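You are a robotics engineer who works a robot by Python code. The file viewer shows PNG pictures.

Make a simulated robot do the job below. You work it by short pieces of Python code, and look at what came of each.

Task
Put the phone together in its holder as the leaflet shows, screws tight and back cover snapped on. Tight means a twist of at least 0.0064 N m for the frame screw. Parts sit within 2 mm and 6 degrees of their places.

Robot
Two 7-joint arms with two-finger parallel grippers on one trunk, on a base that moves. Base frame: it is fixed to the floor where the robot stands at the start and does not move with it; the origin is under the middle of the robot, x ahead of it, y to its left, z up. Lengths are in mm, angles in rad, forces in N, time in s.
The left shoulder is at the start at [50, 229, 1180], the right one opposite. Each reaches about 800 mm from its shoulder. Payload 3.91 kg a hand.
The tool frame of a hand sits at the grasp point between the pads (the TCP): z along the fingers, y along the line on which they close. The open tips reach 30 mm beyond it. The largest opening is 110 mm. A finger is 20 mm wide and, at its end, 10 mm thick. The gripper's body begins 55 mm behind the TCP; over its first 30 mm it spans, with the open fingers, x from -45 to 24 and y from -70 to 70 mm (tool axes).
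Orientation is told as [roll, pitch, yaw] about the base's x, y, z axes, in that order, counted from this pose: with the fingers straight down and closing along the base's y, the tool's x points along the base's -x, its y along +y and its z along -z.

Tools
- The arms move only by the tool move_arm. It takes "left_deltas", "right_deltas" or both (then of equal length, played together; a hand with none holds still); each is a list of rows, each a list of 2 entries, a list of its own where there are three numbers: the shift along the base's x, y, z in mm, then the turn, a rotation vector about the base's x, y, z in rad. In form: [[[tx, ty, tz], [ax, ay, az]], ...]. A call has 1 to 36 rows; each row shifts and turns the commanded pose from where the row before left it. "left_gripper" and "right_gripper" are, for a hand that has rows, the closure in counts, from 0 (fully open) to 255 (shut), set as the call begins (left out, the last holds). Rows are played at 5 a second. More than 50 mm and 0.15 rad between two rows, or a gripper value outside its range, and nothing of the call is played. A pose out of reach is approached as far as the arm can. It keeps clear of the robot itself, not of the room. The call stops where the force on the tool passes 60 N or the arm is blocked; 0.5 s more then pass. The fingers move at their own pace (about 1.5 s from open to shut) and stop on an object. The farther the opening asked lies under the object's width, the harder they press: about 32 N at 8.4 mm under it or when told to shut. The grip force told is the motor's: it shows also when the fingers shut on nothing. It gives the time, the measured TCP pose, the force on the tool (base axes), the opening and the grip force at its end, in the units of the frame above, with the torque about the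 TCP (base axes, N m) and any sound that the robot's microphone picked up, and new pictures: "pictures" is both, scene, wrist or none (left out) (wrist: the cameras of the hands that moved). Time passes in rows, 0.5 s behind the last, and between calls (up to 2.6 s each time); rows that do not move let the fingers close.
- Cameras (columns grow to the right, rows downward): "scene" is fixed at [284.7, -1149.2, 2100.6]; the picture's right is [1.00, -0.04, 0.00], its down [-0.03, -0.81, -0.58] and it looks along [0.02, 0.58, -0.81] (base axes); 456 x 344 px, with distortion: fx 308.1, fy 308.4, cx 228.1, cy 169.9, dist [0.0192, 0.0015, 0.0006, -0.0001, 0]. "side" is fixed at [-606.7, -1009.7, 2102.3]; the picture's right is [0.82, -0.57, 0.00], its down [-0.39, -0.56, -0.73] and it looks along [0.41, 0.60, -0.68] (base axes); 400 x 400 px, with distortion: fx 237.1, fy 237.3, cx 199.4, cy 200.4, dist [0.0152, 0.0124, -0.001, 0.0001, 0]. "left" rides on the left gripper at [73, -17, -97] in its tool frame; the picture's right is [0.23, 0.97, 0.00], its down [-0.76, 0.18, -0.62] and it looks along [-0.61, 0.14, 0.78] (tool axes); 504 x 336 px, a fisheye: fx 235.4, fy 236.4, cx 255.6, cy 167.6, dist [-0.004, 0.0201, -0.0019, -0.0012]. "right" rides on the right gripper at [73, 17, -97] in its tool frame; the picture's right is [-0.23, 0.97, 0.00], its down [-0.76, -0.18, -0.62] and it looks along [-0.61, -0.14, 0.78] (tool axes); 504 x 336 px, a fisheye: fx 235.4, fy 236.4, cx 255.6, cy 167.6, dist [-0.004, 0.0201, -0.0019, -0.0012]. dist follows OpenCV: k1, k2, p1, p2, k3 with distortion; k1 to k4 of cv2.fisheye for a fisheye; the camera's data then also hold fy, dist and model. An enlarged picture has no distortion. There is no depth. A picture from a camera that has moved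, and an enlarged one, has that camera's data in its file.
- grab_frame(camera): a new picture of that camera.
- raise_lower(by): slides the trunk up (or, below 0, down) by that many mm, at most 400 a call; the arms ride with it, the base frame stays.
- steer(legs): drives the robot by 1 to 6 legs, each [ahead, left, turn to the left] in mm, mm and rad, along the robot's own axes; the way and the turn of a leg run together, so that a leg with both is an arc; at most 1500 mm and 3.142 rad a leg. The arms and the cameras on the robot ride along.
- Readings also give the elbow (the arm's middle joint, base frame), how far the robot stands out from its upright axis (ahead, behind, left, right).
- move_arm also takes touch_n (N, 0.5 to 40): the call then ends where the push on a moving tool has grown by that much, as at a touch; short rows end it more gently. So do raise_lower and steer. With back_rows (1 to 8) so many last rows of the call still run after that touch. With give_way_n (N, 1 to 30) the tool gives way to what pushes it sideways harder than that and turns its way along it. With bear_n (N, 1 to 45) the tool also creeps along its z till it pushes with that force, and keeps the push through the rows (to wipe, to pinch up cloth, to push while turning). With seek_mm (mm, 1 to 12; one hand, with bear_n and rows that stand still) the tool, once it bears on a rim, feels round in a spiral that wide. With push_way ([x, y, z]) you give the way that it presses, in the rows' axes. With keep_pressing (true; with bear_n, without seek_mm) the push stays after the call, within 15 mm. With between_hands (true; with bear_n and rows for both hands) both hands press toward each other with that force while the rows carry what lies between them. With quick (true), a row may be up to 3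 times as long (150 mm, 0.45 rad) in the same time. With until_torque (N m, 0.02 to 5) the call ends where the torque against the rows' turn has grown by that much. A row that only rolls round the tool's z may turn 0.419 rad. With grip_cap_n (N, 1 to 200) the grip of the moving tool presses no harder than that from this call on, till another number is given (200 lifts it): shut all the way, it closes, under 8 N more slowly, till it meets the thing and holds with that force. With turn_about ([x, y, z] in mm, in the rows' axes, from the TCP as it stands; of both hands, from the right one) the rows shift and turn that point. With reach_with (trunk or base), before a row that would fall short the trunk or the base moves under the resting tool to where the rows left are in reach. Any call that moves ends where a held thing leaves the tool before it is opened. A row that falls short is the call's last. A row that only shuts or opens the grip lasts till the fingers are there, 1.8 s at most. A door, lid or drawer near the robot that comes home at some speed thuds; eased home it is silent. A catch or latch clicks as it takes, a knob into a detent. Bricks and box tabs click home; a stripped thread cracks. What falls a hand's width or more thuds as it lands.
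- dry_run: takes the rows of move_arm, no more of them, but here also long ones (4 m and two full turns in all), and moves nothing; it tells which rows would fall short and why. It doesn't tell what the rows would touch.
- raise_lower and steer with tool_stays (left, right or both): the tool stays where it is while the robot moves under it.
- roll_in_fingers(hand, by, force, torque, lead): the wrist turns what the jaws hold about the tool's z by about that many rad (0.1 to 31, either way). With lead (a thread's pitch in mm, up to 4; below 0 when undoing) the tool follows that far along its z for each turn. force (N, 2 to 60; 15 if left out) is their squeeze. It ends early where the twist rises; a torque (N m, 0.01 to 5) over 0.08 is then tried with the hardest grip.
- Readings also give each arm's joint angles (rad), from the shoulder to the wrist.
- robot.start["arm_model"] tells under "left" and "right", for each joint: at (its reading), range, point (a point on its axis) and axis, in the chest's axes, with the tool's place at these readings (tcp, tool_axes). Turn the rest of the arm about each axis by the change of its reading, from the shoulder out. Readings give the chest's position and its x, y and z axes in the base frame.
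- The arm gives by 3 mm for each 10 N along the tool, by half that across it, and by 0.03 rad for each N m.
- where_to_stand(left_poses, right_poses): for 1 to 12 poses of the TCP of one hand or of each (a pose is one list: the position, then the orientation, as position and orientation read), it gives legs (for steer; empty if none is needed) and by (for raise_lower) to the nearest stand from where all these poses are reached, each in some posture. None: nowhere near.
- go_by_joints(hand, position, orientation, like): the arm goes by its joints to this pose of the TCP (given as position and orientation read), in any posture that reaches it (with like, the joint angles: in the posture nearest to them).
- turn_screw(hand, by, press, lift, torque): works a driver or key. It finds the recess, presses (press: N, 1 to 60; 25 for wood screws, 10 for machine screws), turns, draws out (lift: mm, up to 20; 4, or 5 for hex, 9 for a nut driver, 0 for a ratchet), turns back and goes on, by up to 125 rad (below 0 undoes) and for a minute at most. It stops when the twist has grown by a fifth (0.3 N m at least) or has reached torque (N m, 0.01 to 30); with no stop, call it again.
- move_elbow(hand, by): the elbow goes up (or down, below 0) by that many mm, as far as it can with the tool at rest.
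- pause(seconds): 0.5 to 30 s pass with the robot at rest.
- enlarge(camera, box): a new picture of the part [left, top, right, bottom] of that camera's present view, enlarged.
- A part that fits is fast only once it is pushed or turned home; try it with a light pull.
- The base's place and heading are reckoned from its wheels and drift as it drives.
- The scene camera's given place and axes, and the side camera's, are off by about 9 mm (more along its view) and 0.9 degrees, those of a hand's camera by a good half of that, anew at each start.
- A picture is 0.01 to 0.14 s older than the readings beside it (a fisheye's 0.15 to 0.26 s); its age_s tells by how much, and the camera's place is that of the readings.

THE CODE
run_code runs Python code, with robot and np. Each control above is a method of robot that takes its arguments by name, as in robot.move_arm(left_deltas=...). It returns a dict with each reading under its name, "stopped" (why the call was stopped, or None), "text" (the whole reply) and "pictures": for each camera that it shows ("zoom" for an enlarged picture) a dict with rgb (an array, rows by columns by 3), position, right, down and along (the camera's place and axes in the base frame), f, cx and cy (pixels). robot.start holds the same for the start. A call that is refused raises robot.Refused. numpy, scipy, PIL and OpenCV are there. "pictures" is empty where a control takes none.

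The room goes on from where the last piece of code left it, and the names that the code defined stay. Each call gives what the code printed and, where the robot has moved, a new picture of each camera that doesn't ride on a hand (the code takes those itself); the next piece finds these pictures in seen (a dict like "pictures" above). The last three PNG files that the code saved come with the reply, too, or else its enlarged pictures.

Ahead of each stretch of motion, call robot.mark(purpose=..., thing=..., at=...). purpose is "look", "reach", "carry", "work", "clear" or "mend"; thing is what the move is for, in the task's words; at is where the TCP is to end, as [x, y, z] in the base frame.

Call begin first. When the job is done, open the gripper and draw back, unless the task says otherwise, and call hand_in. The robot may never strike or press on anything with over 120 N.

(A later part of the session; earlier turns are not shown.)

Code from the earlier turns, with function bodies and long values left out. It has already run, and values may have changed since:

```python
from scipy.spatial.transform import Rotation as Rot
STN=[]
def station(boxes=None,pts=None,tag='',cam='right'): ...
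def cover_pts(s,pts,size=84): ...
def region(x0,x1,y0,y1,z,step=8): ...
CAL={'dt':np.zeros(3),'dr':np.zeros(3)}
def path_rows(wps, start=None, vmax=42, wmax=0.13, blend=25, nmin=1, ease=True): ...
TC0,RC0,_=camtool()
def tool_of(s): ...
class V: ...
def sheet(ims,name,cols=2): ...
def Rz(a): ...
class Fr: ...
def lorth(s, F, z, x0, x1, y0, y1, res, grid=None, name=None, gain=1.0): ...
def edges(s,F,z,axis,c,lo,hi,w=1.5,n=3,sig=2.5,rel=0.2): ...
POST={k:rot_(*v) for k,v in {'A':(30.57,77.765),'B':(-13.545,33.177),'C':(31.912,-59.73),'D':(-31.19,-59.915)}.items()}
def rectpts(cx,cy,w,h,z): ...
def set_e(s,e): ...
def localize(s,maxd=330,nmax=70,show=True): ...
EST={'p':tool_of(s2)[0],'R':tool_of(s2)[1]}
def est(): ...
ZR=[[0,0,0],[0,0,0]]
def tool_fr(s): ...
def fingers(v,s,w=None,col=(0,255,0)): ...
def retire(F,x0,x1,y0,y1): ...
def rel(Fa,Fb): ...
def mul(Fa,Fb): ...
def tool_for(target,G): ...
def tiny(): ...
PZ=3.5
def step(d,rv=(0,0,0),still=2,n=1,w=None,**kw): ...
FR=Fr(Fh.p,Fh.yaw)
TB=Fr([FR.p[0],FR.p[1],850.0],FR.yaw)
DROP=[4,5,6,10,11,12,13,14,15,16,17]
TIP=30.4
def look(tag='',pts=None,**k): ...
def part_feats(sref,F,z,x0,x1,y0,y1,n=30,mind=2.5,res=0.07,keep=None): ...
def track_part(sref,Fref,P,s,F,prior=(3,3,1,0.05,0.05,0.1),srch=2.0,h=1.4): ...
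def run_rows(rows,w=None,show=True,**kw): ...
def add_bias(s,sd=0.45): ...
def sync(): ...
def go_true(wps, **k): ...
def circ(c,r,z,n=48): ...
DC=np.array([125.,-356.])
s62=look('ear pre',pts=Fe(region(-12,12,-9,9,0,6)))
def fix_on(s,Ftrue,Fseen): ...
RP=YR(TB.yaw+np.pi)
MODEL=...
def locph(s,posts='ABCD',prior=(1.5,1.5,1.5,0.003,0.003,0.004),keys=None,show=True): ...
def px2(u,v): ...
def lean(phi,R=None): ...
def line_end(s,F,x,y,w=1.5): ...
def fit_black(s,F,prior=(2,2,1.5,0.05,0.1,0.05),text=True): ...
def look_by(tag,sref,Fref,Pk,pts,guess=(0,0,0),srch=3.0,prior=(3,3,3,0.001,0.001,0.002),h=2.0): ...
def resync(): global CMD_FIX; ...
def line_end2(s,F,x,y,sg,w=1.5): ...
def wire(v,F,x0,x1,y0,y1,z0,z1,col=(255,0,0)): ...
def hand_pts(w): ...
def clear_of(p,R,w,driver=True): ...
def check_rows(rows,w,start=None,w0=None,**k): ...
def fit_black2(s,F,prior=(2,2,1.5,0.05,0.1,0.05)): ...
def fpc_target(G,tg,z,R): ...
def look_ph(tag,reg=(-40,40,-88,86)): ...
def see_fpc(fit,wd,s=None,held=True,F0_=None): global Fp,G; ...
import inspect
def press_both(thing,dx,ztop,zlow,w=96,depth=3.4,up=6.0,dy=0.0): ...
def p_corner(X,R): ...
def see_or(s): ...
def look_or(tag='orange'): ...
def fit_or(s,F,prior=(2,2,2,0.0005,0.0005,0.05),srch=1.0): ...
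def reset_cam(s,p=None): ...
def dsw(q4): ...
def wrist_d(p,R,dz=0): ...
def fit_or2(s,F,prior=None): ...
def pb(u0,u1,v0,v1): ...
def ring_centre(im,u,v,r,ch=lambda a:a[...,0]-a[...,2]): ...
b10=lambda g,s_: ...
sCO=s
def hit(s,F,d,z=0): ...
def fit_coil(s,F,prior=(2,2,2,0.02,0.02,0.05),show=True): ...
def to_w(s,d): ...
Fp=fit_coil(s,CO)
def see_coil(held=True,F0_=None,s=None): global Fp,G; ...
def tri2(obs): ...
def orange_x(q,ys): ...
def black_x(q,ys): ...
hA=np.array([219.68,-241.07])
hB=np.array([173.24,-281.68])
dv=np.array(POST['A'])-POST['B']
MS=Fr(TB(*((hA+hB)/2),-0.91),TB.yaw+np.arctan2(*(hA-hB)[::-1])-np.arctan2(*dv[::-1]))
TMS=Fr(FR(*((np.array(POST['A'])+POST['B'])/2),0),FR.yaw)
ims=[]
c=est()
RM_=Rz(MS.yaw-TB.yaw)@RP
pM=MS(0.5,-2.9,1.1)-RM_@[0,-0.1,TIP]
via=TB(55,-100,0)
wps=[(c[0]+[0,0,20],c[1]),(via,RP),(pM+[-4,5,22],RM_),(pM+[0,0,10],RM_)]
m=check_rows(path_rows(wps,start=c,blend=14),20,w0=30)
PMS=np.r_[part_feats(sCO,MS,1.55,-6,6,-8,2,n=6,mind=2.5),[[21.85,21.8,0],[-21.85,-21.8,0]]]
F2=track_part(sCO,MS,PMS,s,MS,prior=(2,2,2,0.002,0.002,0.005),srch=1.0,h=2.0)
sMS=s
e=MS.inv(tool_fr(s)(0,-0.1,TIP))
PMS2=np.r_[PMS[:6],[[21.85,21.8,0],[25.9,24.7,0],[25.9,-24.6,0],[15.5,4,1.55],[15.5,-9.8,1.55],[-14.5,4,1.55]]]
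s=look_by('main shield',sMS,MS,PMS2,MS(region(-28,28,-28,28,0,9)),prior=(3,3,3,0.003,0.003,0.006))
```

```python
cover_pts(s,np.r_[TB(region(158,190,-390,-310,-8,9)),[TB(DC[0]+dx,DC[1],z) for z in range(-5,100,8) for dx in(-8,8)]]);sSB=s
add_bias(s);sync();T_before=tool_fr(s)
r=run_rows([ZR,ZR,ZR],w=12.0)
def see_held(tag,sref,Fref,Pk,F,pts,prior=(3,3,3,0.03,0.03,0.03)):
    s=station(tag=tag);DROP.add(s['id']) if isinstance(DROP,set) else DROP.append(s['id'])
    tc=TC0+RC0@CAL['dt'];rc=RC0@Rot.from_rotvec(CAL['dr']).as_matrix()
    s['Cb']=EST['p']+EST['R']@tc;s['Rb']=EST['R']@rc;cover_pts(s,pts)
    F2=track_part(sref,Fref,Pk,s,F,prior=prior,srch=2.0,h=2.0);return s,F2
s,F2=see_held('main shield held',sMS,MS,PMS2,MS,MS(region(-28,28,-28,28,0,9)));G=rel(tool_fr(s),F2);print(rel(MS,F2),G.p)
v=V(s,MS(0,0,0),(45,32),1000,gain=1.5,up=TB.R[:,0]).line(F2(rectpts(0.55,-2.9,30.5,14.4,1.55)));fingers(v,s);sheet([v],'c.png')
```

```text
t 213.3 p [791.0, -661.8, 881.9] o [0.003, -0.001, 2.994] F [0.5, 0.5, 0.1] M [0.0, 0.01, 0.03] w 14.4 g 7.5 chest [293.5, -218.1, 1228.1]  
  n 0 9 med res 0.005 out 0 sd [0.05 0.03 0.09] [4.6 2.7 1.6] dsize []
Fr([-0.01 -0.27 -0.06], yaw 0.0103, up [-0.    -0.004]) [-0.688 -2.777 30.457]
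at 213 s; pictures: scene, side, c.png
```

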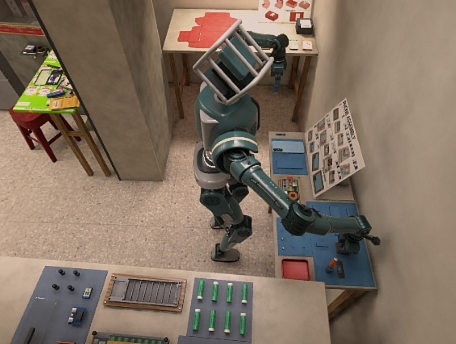

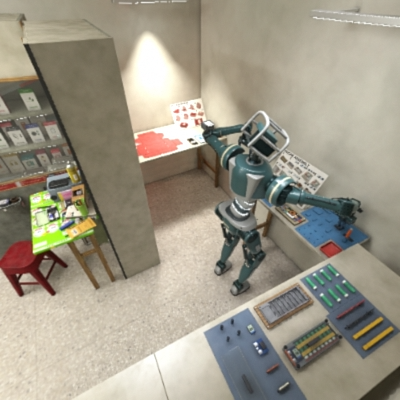

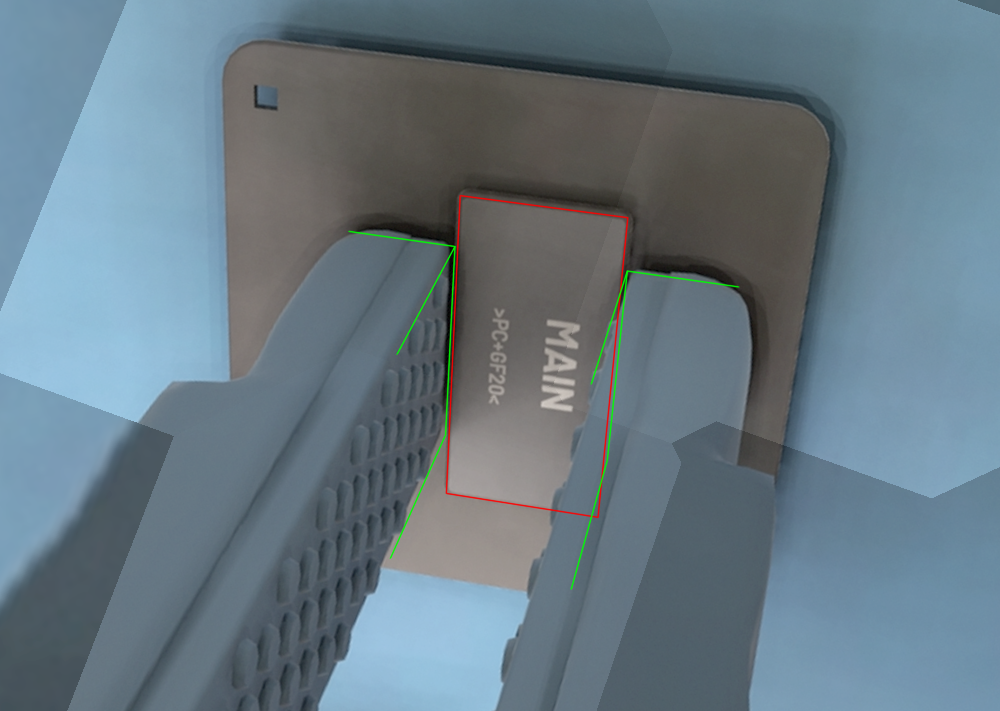

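```python
print('retired',retire(FR,-18,37,28,82),retire(FR,-20,34,-40,13));MODEL_OLD=dict(MODEL);MODEL.pop('main',None)
tg=TMS;c=est();T0=Fr(c[0],R=c[1]);Fh=mul(T0,G);G=rel(T0,Fr(Fh.p,Fh.yaw))
R1=tool_for(tg,G)[1];p1=tg(0,0,7.6)-R1@G.p
via=TB(40,-80,0);via[2]=p1[2]+20
wps=[(c[0]+[-2,0,22],c[1]),(via,R1),(p1+[0,-4,15],R1),(p1+[0,0,7],R1)]
m=check_rows(path_rows(wps,start=c,blend=14),14.4)
def see_sh(sref,Fref,Pk,holes,held=True,F0_=None,s=None,posts='CD',loc=True):
    global G,Fp
    if s is None:
        s=look('shield',pts=FR(region(-40,40,-88,86,2,9)))
        if 'Cb' not in s: set_e(s,np.zeros(6))
        if loc: locph(s,posts=posts,prior=(0.5,0.5,0.5,0.002,0.002,0.002))
    T_=tool_fr(s);Fp=track_part(sref,Fref,Pk,s,F0_ or mul(T_,G),prior=(2,2,2,0.01,0.01,0.03),srch=1.5,h=2.0)
    if held: G=rel(T_,Fp)
    print('shield',rel(tg,Fp),'G',G.p.round(2),'holes',[(FR.inv(Fp(*h,0))-np.r_[POST[k],0]).round(2).tolist() for k,h in holes.items()])
    v=V(s,tg(0,0,3),(55,42),1200,gain=1.4,up=FR.R[:,0])
    for k,h in holes.items(): v.line(Fp(rectpts(*h,2.05,2.05,0)))
    for k in POST: v.line(FR(circ(POST[k],2.8,PZ)),(0,255,0))
    sheet([v],'b.png');return s
HMS={'A':(21.85,21.8),'B':(-21.85,-21.8)}
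if m[2]>12 and m[3]>5:
    robot.mark(purpose='carry',thing='MAIN shield',at=(p1-[0,0,3]).round(1).tolist())
    r=go_true(wps,tail=(p1,[0.6,0.4]),still=3,blend=14)
    s=see_sh(sMS,MS,PMS2,HMS)
```

```text
retired 0 0
clear: driver, its stand, leaflet, wall, lowest z [49.6 77.7 76.8  9.3  7.8] at [0 0 7 0 0] of 11
t 216.6 p [633.5, -330.6, 895.6] o [0.004, -0.005, 3.048] F [-0.3, -0.7, 0.4] M [0.02, -0.01, 0.0] w 14.4 g 6.8 chest [295.1, -219.5, 1224.7]  
st 126 lm 17/33 inl 14 med 1.44 e [ 1.25  0.65 -1.73  1.79  1.11  2.3 ] sd [0.07 0.07 0.06 0.39 0.94 0.3 ] 
   tool [ 633.26 -331.29  894.84] [ 0.005 -0.005  3.05 ]
   vs expected [ 0.95  0.34  0.23 -2.8   5.45 -2.24]
  n 0 20 med res 0.019 out 2 sd [0.05 0.04 0.09] [1.  1.2 0.6] dsize []
   {'sub': 6, 'sub2': 8, 'batt': 2} ['C', 'D'] frame fix Fr([ 0.13  0.25 -0.02], yaw 0.0013, up [0.002 0.009])
  n 0 6 med res 0.003 out 0 sd [0.16 0.05 0.28] [5.9 5.  1.7] dsize []
shield Fr([ 0.6  -0.06  8.31], yaw -0.0031, up [-0.001 -0.016]) G [-0.77 -2.73 30.48] holes [[0.51, -0.27, 8.67], [0.7, 0.15, 7.95]]
at 217 s; pictures: scene, side, b.png
```

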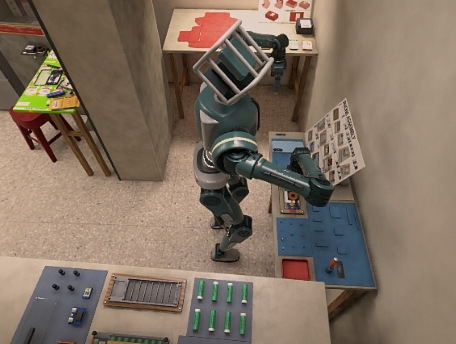

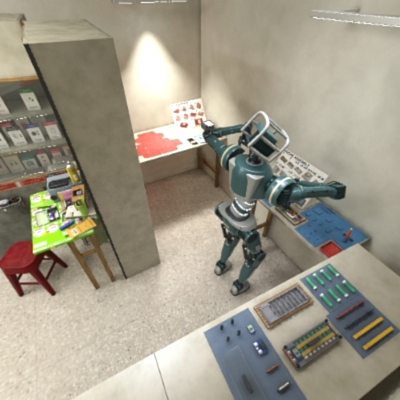

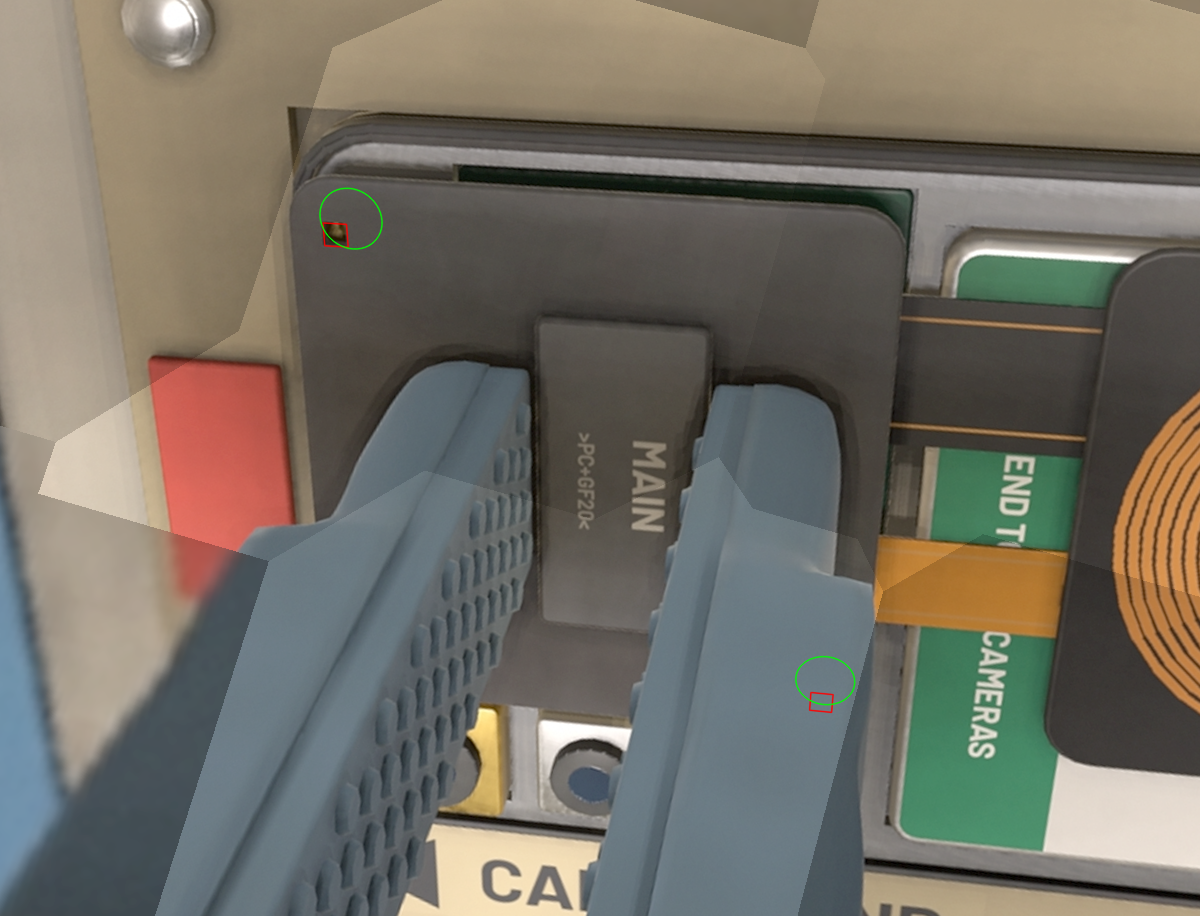

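```python
localize(s);EST['p'],EST['R']=tool_of(s);see_sh(sMS,MS,PMS2,HMS,s=s);add_bias(s)
e=rel(tg,Fp).p;d=FR.R@[-e[0]*0.9,-e[1]*0.9,0];h=e[2]-4.6
r=run_rows([[(d+[0,0,-h*0.6]).tolist(),[0,0,0]],[[0,0,-h*0.4],[0,0,0]],ZR,ZR,ZR])
s=see_sh(sMS,MS,PMS2,HMS,loc=False)
```

```text
st 126 lm 16/32 inl 13 med 1.40 e [ 1.24  0.59 -1.74  1.99  1.23  2.2 ] sd [0.07 0.08 0.06 0.41 0.92 0.3 ] 
   tool [ 633.25 -331.35  894.83] [ 0.004 -0.005  3.05 ]
  n 0 6 med res 0.003 out 0 sd [0.16 0.04 0.28] [5.9 5.  1.7] dsize []
shield Fr([0.67 0.23 7.79], yaw -0.0021, up [ 0.002 -0.009]) G [-0.78 -2.73 30.48] holes [[0.56, 0.04, 7.96], [0.79, 0.42, 7.62]]
t 217.7 p [632.8, -331.7, 891.8] o [0.004, -0.005, 3.048] F [0.7, 0.5, 0.4] M [0.01, -0.04, -0.01] w 14.4 g 7.4 chest [295.1, -219.5, 1224.7]  ['heard: snap']
st 127 lm 15/31 inl 14 med 0.92 e [ 0.31  1.09 -0.15  1.56  2.28  2.36] sd [0.07 0.06 0.05 0.37 0.86 0.28] 
   tool [ 632.56 -331.86  891.51] [ 0.004 -0.006  3.05 ]
   vs expected [-0.07 -0.36 -0.13  0.35  0.62  0.13]
  n 0 6 med res 0.003 out 0 sd [0.17 0.05 0.28] [5.9 5.  1.8] dsize []
shield Fr([-0.16 -0.34  5.19], yaw -0.0030, up [ 0.   -0.01]) G [-0.95 -2.73 29.77] holes [[-0.26, -0.54, 5.41], [-0.06, -0.13, 4.97]]
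at 218 s; pictures: scene, side, b.png
```

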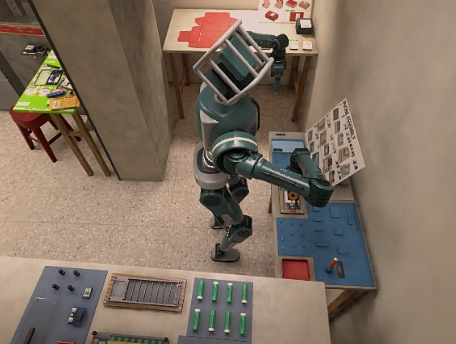

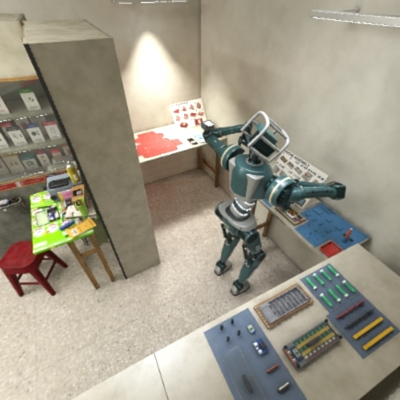

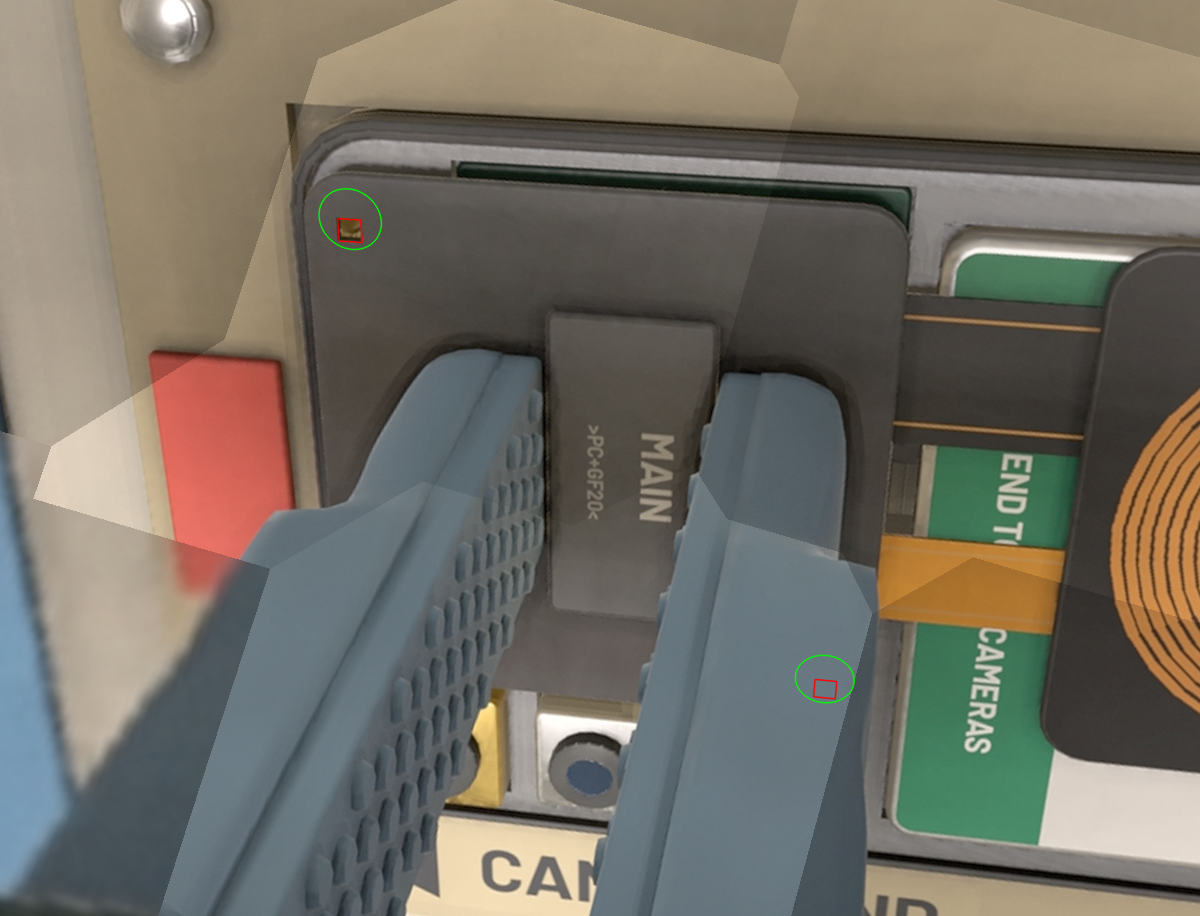

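```python
robot.mark(purpose='clear',thing='MAIN shield',at=EST['p'].round(1).tolist())
r=run_rows([ZR,ZR,ZR],w=20)
s=see_sh(sMS,MS,PMS2,HMS,held=False,F0_=Fp,loc=False);sMSdone=s
v=V(s,FR(*POST['A'],4),(5,4),700,gain=2.0,up=FR.R[:,0]).line(Fp(rectpts(*HMS['A'],2.05,2.05,0))).line(FR(circ(POST['A'],1.0,PZ)),(0,255,0))
sheet([v,V(s,FR(*POST['A'],4),(5,4),700,gain=2.0,up=FR.R[:,0]),V(s,FR(*POST['C'],3.5),(5,4),700,gain=1.0,up=FR.R[:,0]).line(FR(circ(POST['C'],1.0,PZ)),(0,255,0)),V(STN[122],FR(*POST['A'],3.5),(5,4),700,gain=1.0,up=FR.R[:,0]).line(FR(circ(POST['A'],1.0,PZ)),(0,255,0))],'c.png')
```

```text
t 218.7 p [632.8, -331.7, 891.8] o [0.004, -0.005, 3.048] F [0.2, -0.4, -1.4] M [0.02, 0.01, -0.02] w 19.4 g 0.2 chest [295.0, -219.5, 1224.7]  
st 128 lm 18/33 inl 16 med 0.63 e [ 0.52  1.03 -0.14  1.65  1.79  1.98] sd [0.06 0.05 0.05 0.35 0.83 0.27] 
   tool [ 632.79 -331.91  891.61] [ 0.004 -0.005  3.049]
   vs expected [ 0.23 -0.04  0.1   0.1  -0.65 -0.73]
  n 0 10 med res 0.007 out 0 sd [0.07 0.02 0.11] [3.3 2.4 1.2] dsize []
shield Fr([ 0.32 -0.25  5.13], yaw -0.0075, up [-0.002 -0.009]) G [-0.95 -2.73 29.77] holes [[0.32, -0.56, 5.37], [0.32, 0.05, 4.89]]
at 219 s; pictures: scene, side, b.png, c.png
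```

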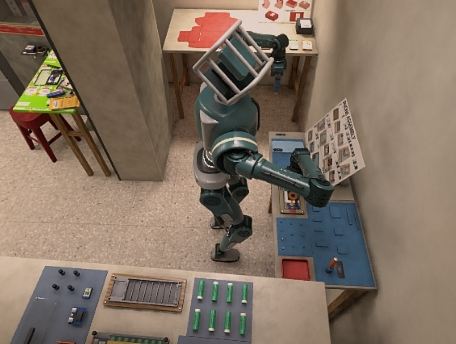

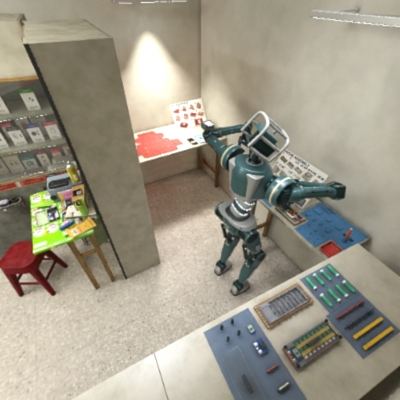

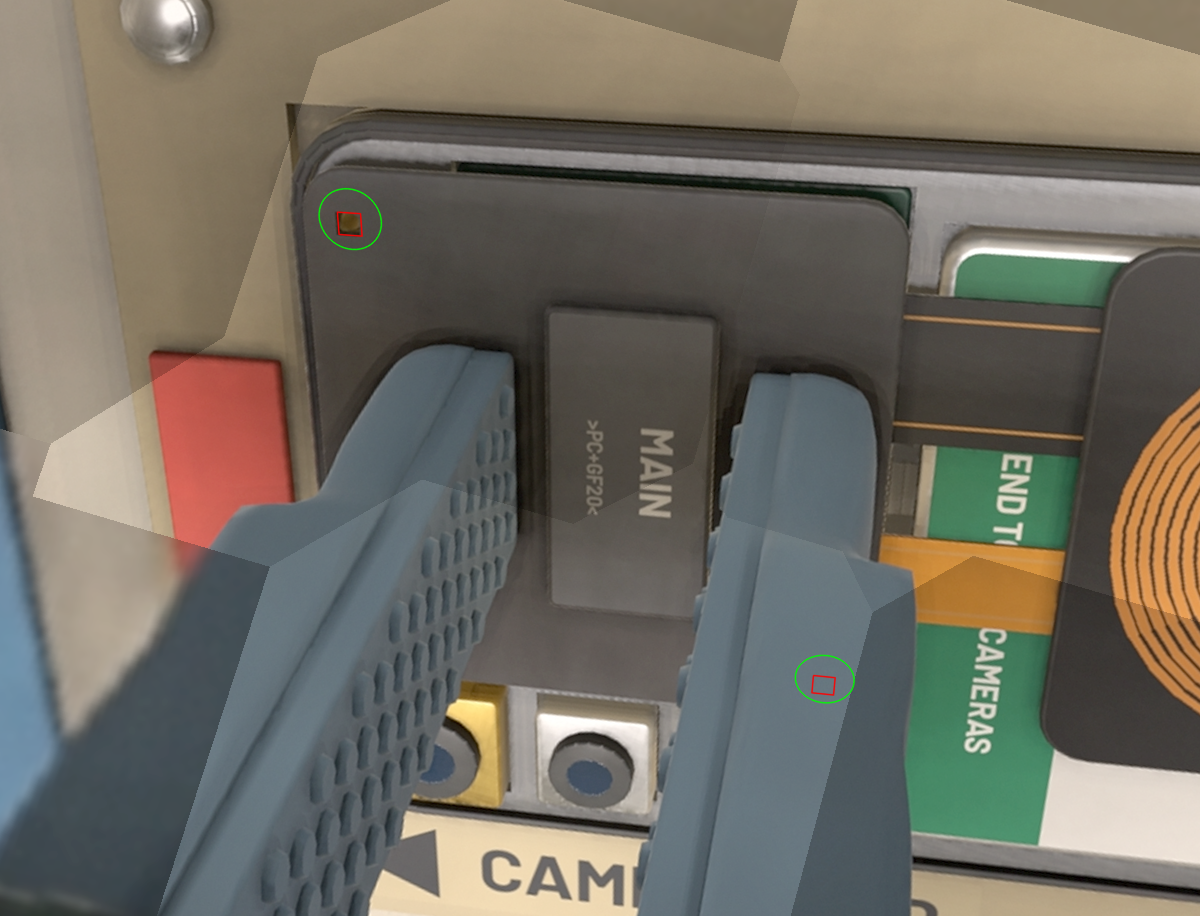

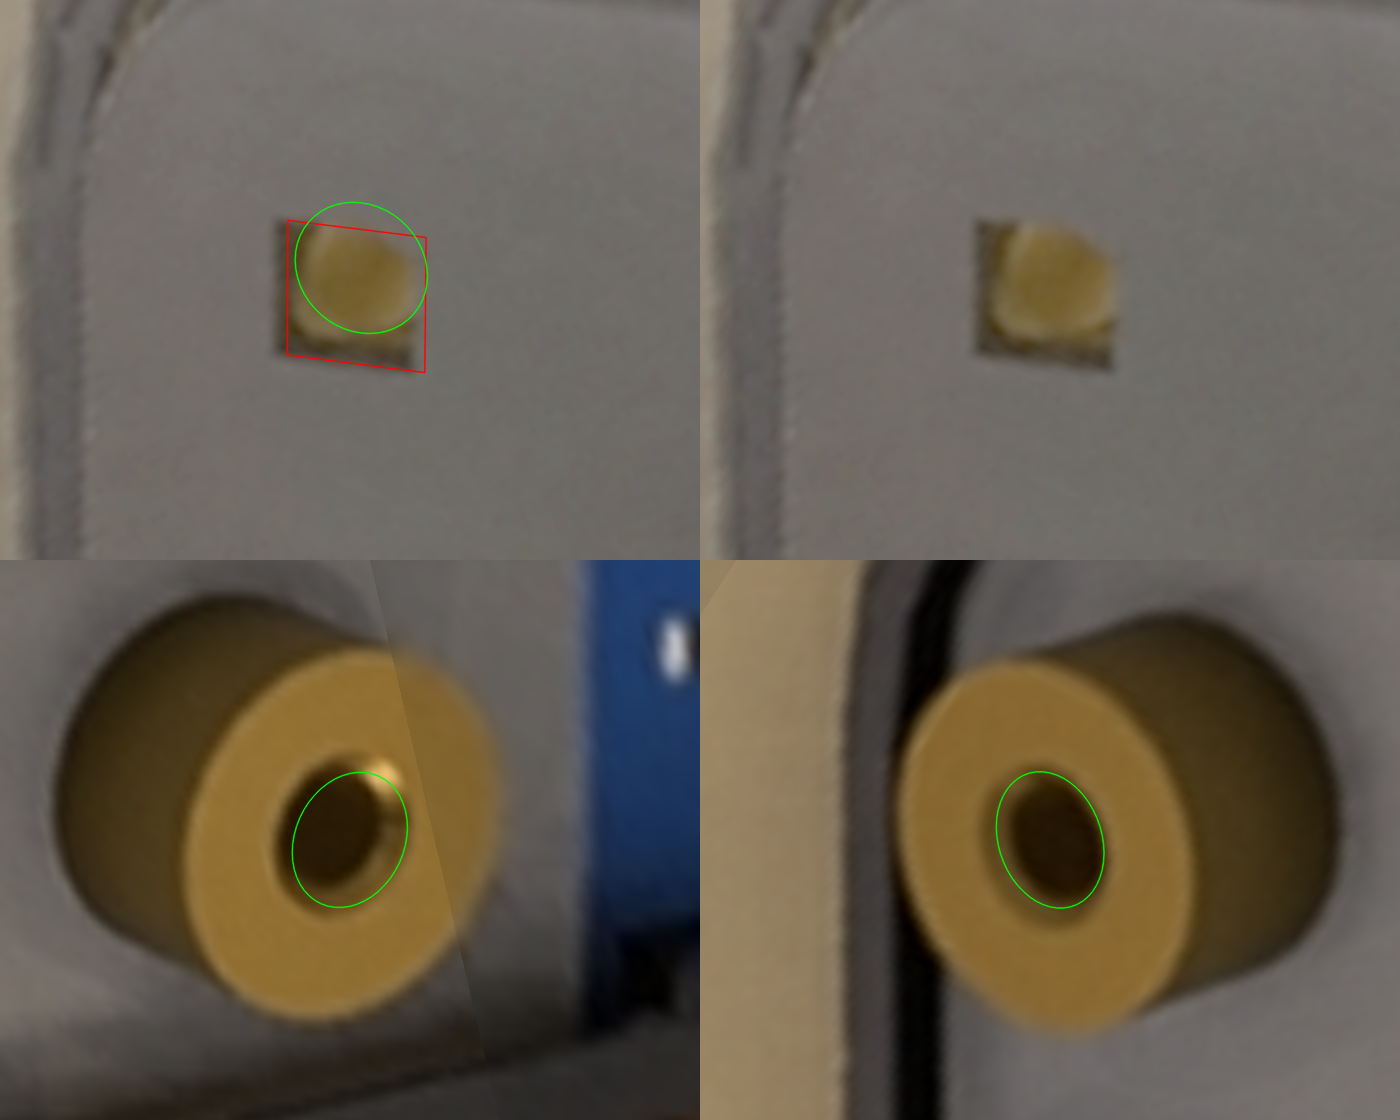

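```python
VS=[V(q,TB(174,-350,-8),(48,30),1100,gain=1.8,up=TB.R[:,0]) for q in(s62,sSB)];sheet(VS,'c.png',cols=1);print([v.im.shape for v in VS])
```

```text
[(687, 1100, 3), (687, 1100, 3)]
at 219 s; pictures: c.png
```

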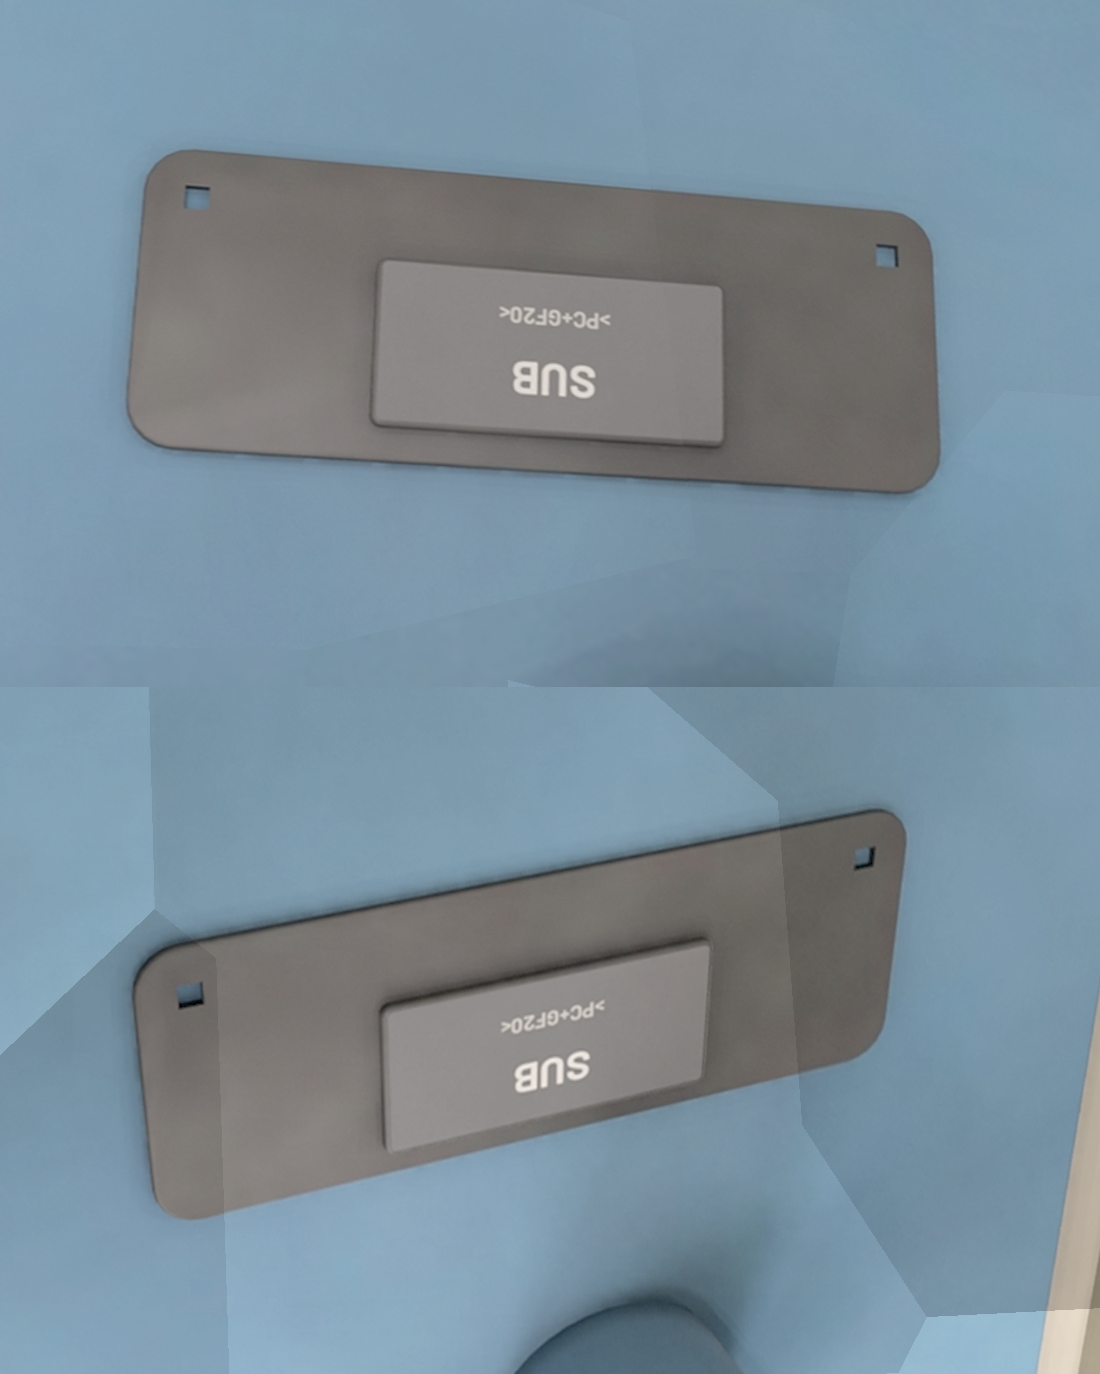

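```python
h1,e1=tri2([(VS[0],197,197),(VS[1],190,995-687)]);h2,e2=tri2([(VS[0],886,256),(VS[1],864,857-687)]);t1,e3=tri2([(VS[0],555,380),(VS[1],553,1070-687)])
print(h1,e1,h2,e2,t1,e3,np.linalg.norm(h1-h2))
# shield frame: x from hole D to hole C, y towards the holes' side
dv=h2-h1;SS=Fr(TB(*((h1+h2)/2)),TB.yaw+np.arctan2(dv[1],dv[0]))
dv=np.array(POST['C'])-POST['D'];TSS=Fr(FR(*((np.array(POST['C'])+POST['D'])/2),0),FR.yaw+np.arctan2(dv[1],dv[0]))
print(rel(TB,SS),SS.inv(TB(*t1)))
hp=SS.inv(TB(*t1))[2]
sheet([lorth(q,SS,z,-38,38,-25,8,0.08,grid=5,gain=1.6) for q in(s62,sSB) for z in(0,hp)],'c.png',cols=4)
for nm,R_,w_ in(('RP',Rz(SS.yaw-TB.yaw+np.pi/2)@RP,38),('RQ',Rz(SS.yaw-TB.yaw)@RP,20),('-RQ',Rz(SS.yaw-TB.yaw+np.pi)@RP,20)):
    print(nm,clear_of(SS(0,-11.5,0)-R_@[0,0,TIP],R_,w_).round(1))
```

```text
[ 185.37 -318.97   -7.94] 0.14 [ 184.13 -381.38   -8.45] 0.15 [ 170.37 -350.14   -7.12] 0.18 62.42440067794
Fr([ 184.75 -350.17   -8.2 ], yaw -1.5907, up [0. 0.]) [  0.251 -14.378   1.075]
RP [  0.   25.1 275.5  31.1  -8.2]
RQ [  0.    9.1 281.9  80.8  -8.2]
-RQ [  0.    9.1 226.   80.8  -8.2]
at 219 s; pictures: c.png
```

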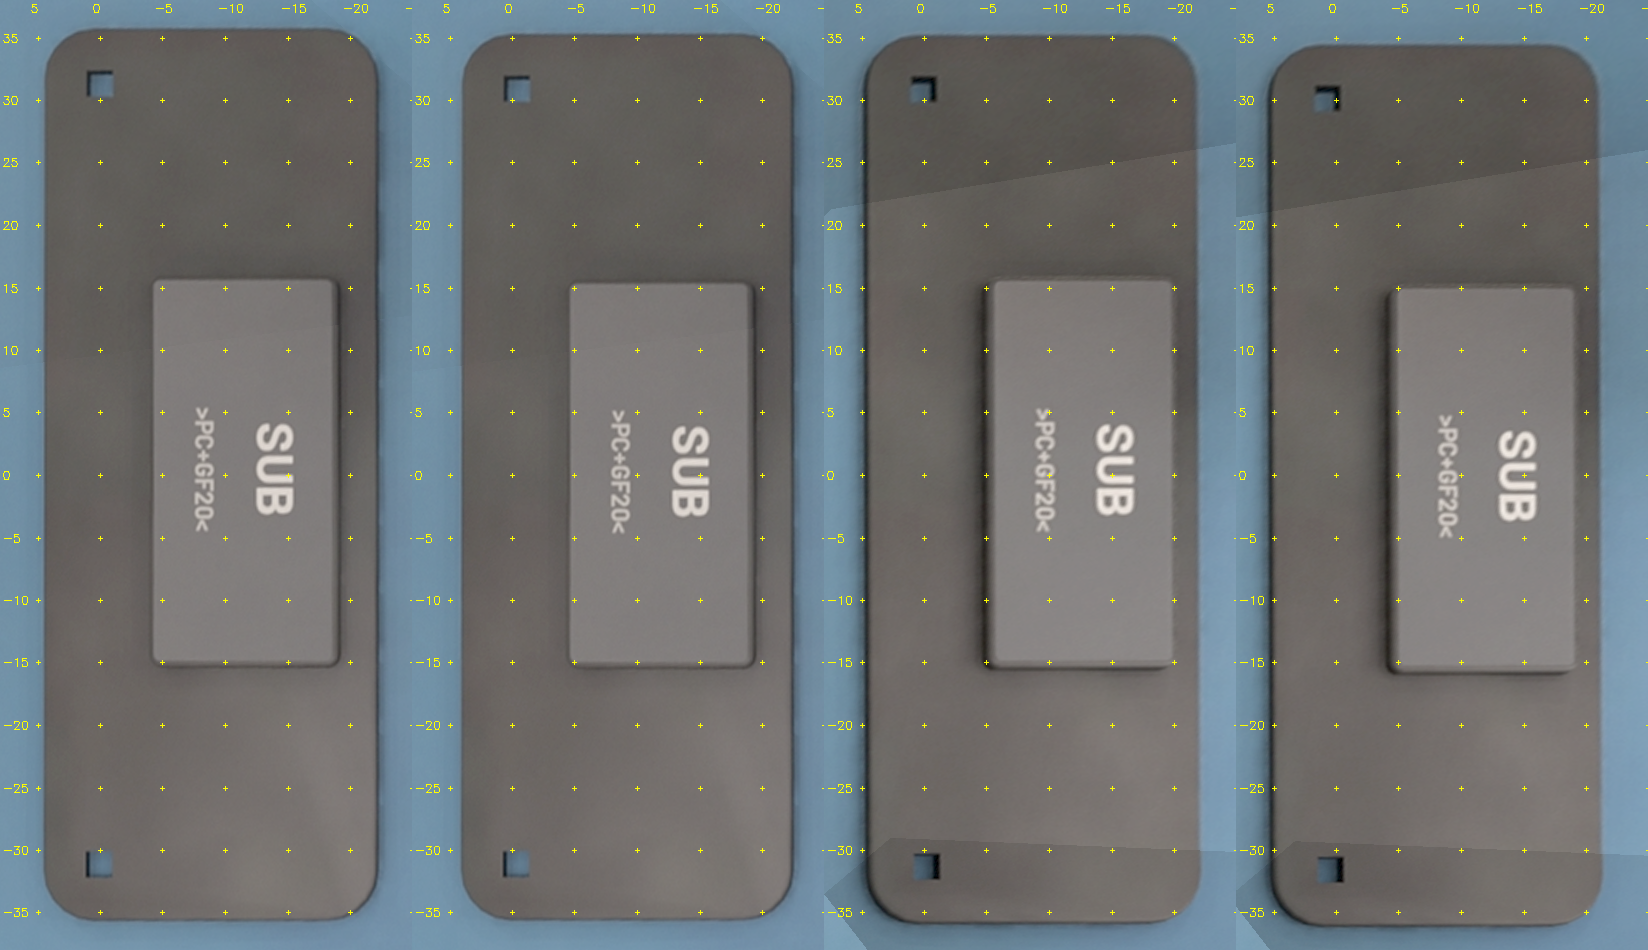

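```python
ims=[]
for q in(sSB,s62):
    v=V(q,TB(DC[0],DC[1],45),(28,70),560,gain=1.4,up=np.array([0,0,1.]))
    for z,r_ in((-8.8,13),(24,13),(45,7.8),(70,7.8),(100,7.8),(116,7.8)): v.line(TB(circ(DC,r_,z)))
    ims.append(v)
sheet(ims,'c.png')
```

```text
at 219 s; pictures: c.png
```

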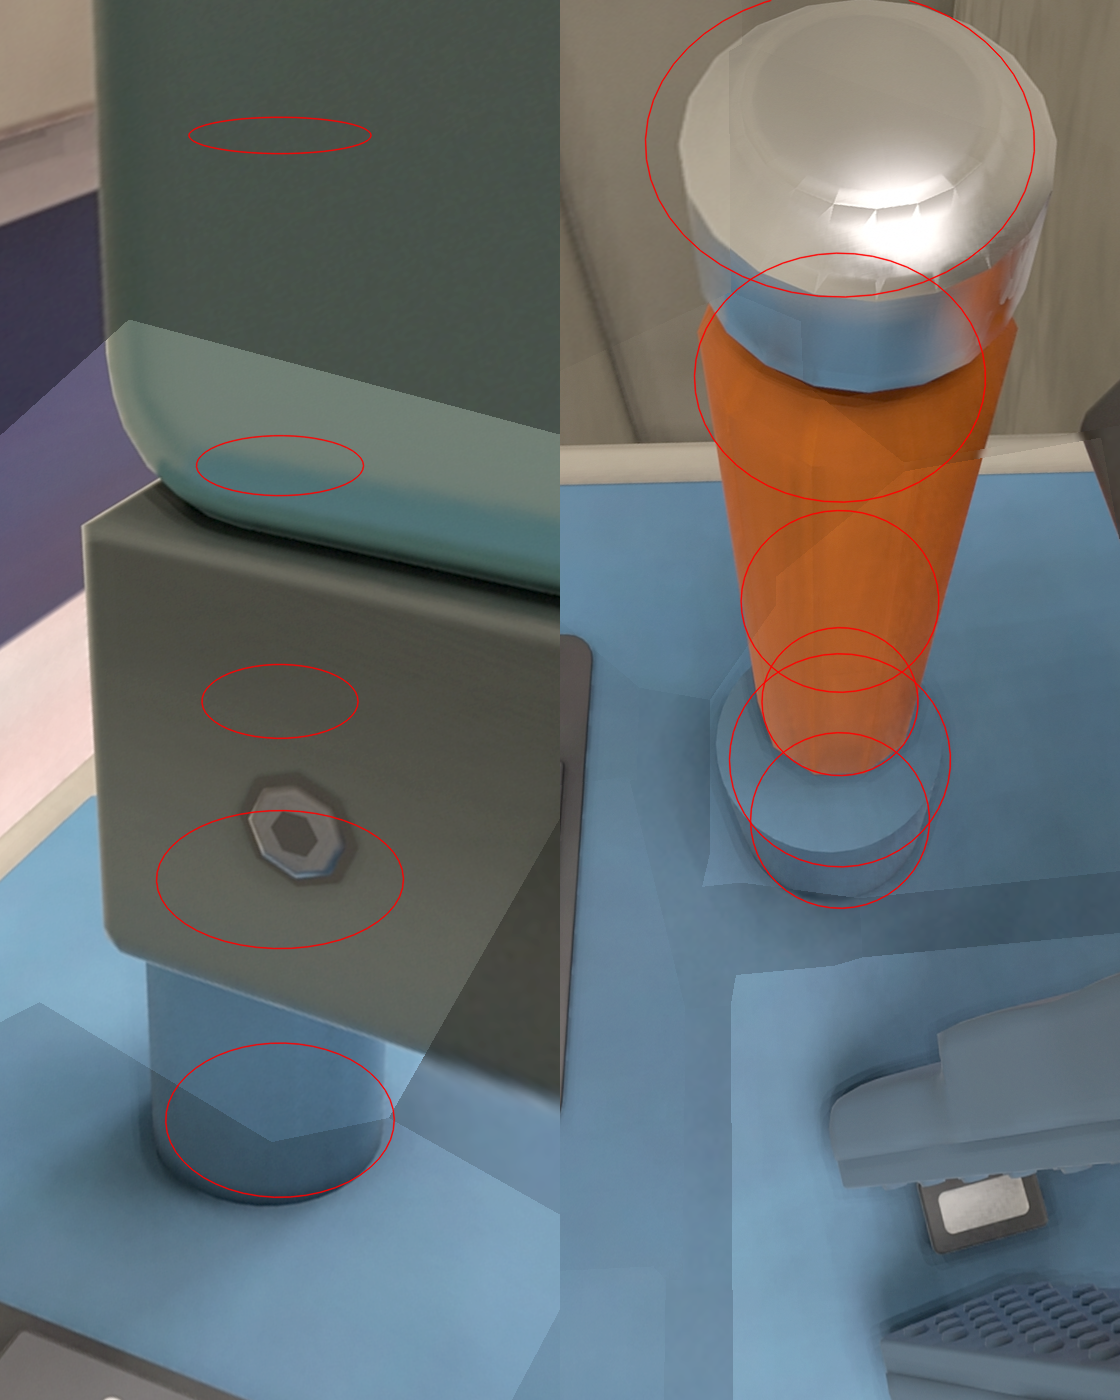

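```python
add_bias(sMSdone);sync();c=est()
RS_=Rz(SS.yaw-TB.yaw+np.pi/2)@lean(np.radians(-13),RP)
lowpt=lambda X,R: np.array(X)-R@[9.8,-0.1,TIP]
pS=lowpt(SS(0,-5.2,1.1),RS_);print(clear_of(pS,RS_,37).round(1),SS.inv(pS+RS_@[-9.8,0,TIP]))
via=TB(60,-90,0);via[2]=c[0][2]+20;via2=TB(178,-255,0);via2[2]=pS[2]+34
wps=[(c[0]+[0,0,20],c[1]),(via,lean(np.radians(-4),RP)),(via2,RS_),(pS+TB.R@[5,0,22],RS_),(pS+TB.R@[2,0,10],RS_)]
m=check_rows(path_rows(wps,start=c,blend=18),37,w0=20)
PSS=np.r_[part_feats(sSB,SS,hp,-6,6,-16,-7,n=6,mind=2.5),[[31.2,0,0],[-31.2,0,0]]]
if m[2]>12 and m[3]>5 and m[0]>9:
    robot.mark(purpose='reach',thing='SUB shield',at=pS.round(1).tolist())
    r=go_true(wps,tail=(pS,[0.45,0.35,0.2]),still=3,w=37,blend=18)
    s=look_by('sub shield',sSB,SS,PSS,SS(region(-37,37,-24,6,0,9)),prior=(3,3,3,0.003,0.003,0.006))
    v=V(s,SS(0,-9,0),(48,28),1400,gain=1.5,up=TB.R[:,0]).line(SS(rectpts(0,-12,30.8,14.6,hp)));fingers(v,s)
    for k in(1,-1): v.line(SS(rectpts(31.2*k,0,2.05,2.05,0)))
    sheet([v],'c.png');print(SS.inv(tool_fr(s)([[9.8,y*18.5-0.1,TIP] for y in(1,-1)])).round(2))
```

```text
[ 12.2  24.  275.9   4.4  -7.1] [  0.1   -24.298   5.509]
clear: driver, its stand, leaflet, wall, lowest z [14.2 25.8 62.   0.2  2.9] at [11 10  2 10 11] of 12
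at 219 s; pictures: none, as the robot has not moved
```

```python
RS_=Rz(SS.yaw-TB.yaw+np.pi/2)@lean(np.radians(-11),RP)
pS=lowpt(SS(0,-5.2,1.1),RS_);print(clear_of(pS,RS_,37).round(1))
via2=TB(168,-255,0);via2[2]=pS[2]+32
wps=[(c[0]+[0,0,20],c[1]),(via,lean(np.radians(-4),RP)),(via2,RS_),(pS+TB.R@[0.5,2,20],RS_),(pS+TB.R@[0,0,10],RS_)]
m=check_rows(path_rows(wps,start=c,blend=18),37,w0=20)
if m[2]>12 and m[3]>6 and m[0]>7:
    robot.mark(purpose='reach',thing='SUB shield',at=pS.round(1).tolist())
    r=go_true(wps,tail=(pS,[0.45,0.35,0.2]),still=3,w=37,blend=18)
    s=look_by('sub shield',sSB,SS,PSS,SS(region(-37,37,-24,6,0,9)),prior=(3,3,3,0.003,0.003,0.006))
    v=V(s,SS(0,-9,0),(48,28),1400,gain=1.5,up=TB.R[:,0]).line(SS(rectpts(0,-12,30.8,14.6,hp)));fingers(v,s)
    for k in(1,-1): v.line(SS(rectpts(31.2*k,0,2.05,2.05,0)))
    sheet([v],'c.png');print(SS.inv(tool_fr(s)([[9.8,y*18.5-0.1,TIP] for y in(1,-1)])).round(2))
```

```text
[  8.9  23.9 275.8   8.7  -7.1]
clear: driver, its stand, leaflet, wall, lowest z [ 8.9 20.4 62.   8.5  2.9] at [11 10  2 10 11] of 12
t 222.4 p [760.8, -742.7, 878.4] o [0.003, -0.192, 3.037] F [0.2, 0.2, -0.5] M [0.02, -0.01, -0.02] w 37.8 g 0.1 chest [295.0, -218.7, 1225.4]  
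  n 0 7 med res 0.001 out 0 sd [0.03 0.09 0.12] [2.6 2.5 2.1] dsize []
  fix Fr([ 2.01  0.05 -1.62], yaw -0.0067, up [-0.002  0.001])
[[ 16.53  -5.14   2.68]
 [-20.47  -5.39   2.76]]
at 222 s; pictures: scene, side, c.png
```

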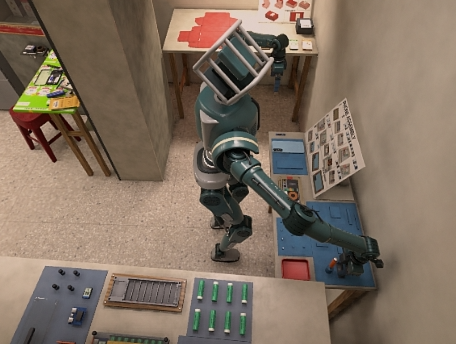

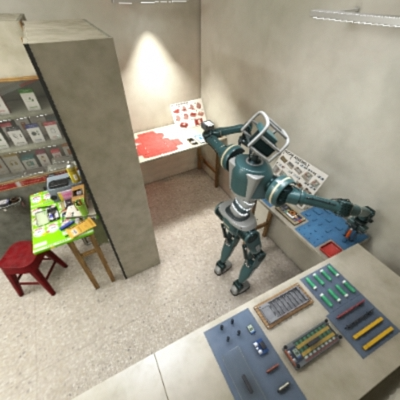

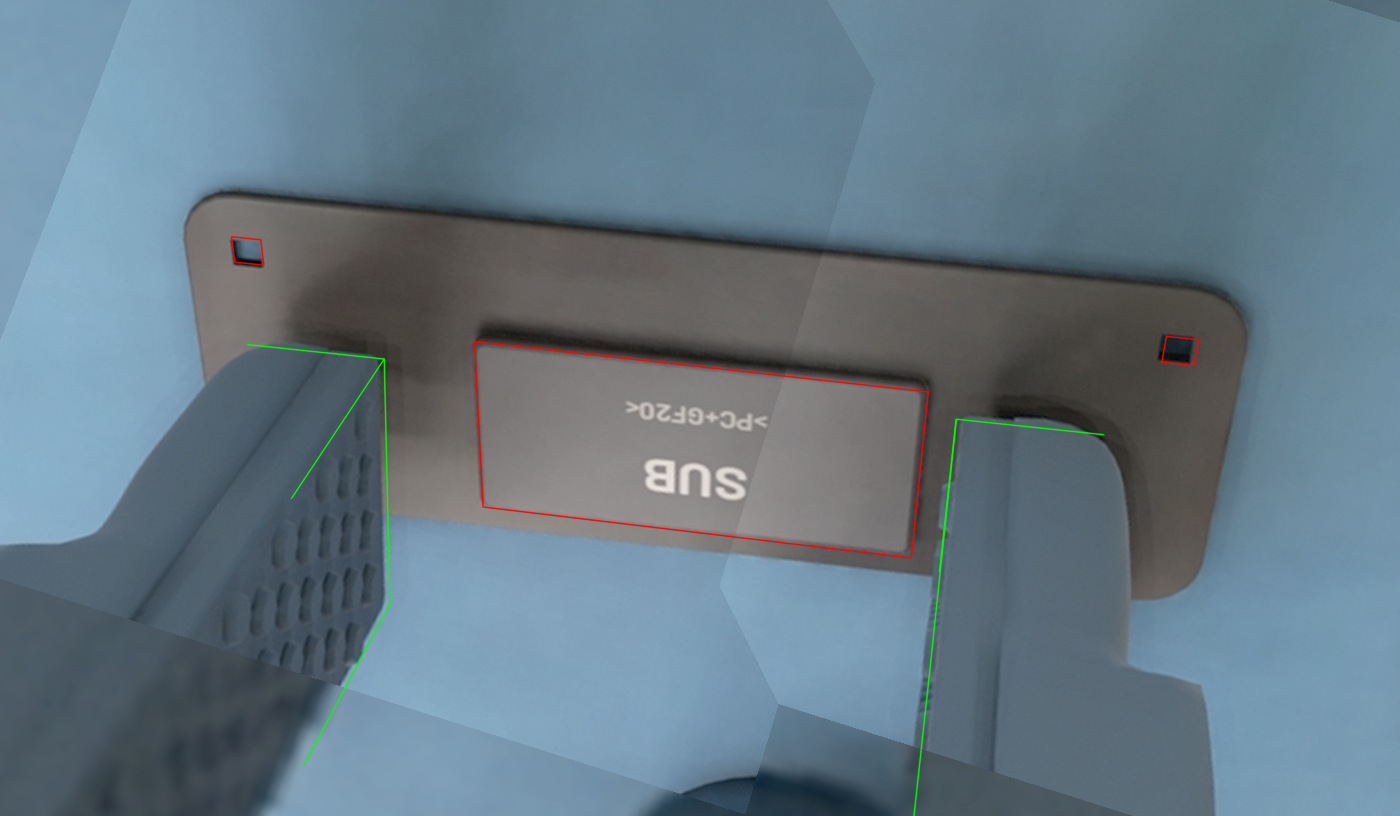

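```python
sSS=s;add_bias(s)
PSS2=np.r_[PSS,[[34.2,3.2,0],[-34.2,3.2,0],[15.2,-4.9,hp],[-15.2,-4.9,hp]]]
d=SS.R@[1.9,0,0]
r=run_rows([[(d+[0,0,-1.4]).tolist(),[0,0,0]],[[0,0,-1.35],[0,0,0]],ZR,ZR,ZR])
s=look_by('sub shield',sSS,SS,PSS2,SS(region(-37,37,-24,6,0,9)),prior=(3,3,3,0.003,0.003,0.006))
print(SS.inv(tool_fr(s)([[9.8,y*18.5-0.1,TIP] for y in(1,-1)])).round(2));tiny() if 'tiny' in globals() and not inspect.signature(tiny).parameters else None
```

```text
t 223.5 p [761.8, -747.1, 874.8] o [0.003, -0.19, 3.037] F [-0.7, 0.5, 0.7] M [0.0, 0.03, -0.05] w 37.8 g 0.0 chest [294.9, -218.6, 1225.4]  
  n 0 12 med res 0.013 out 0 sd [0.02 0.06 0.07] [1.9 2.4 1.7] dsize []
  fix Fr([-0.54 -0.19  0.76], yaw -0.0011, up [-0.002 -0.002])
[[ 18.97  -4.93  -0.86]
 [-18.03  -5.22  -0.71]]
at 224 s; pictures: scene, side, t.png
```

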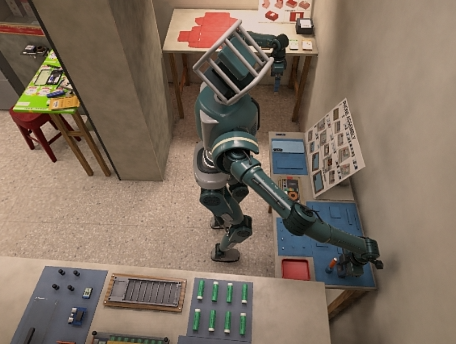

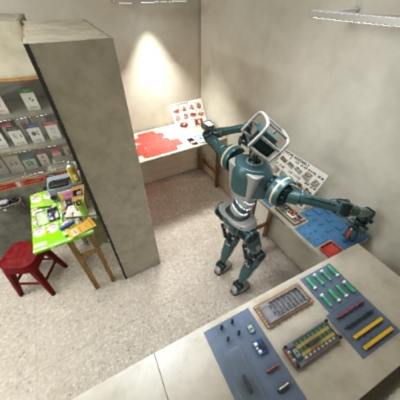

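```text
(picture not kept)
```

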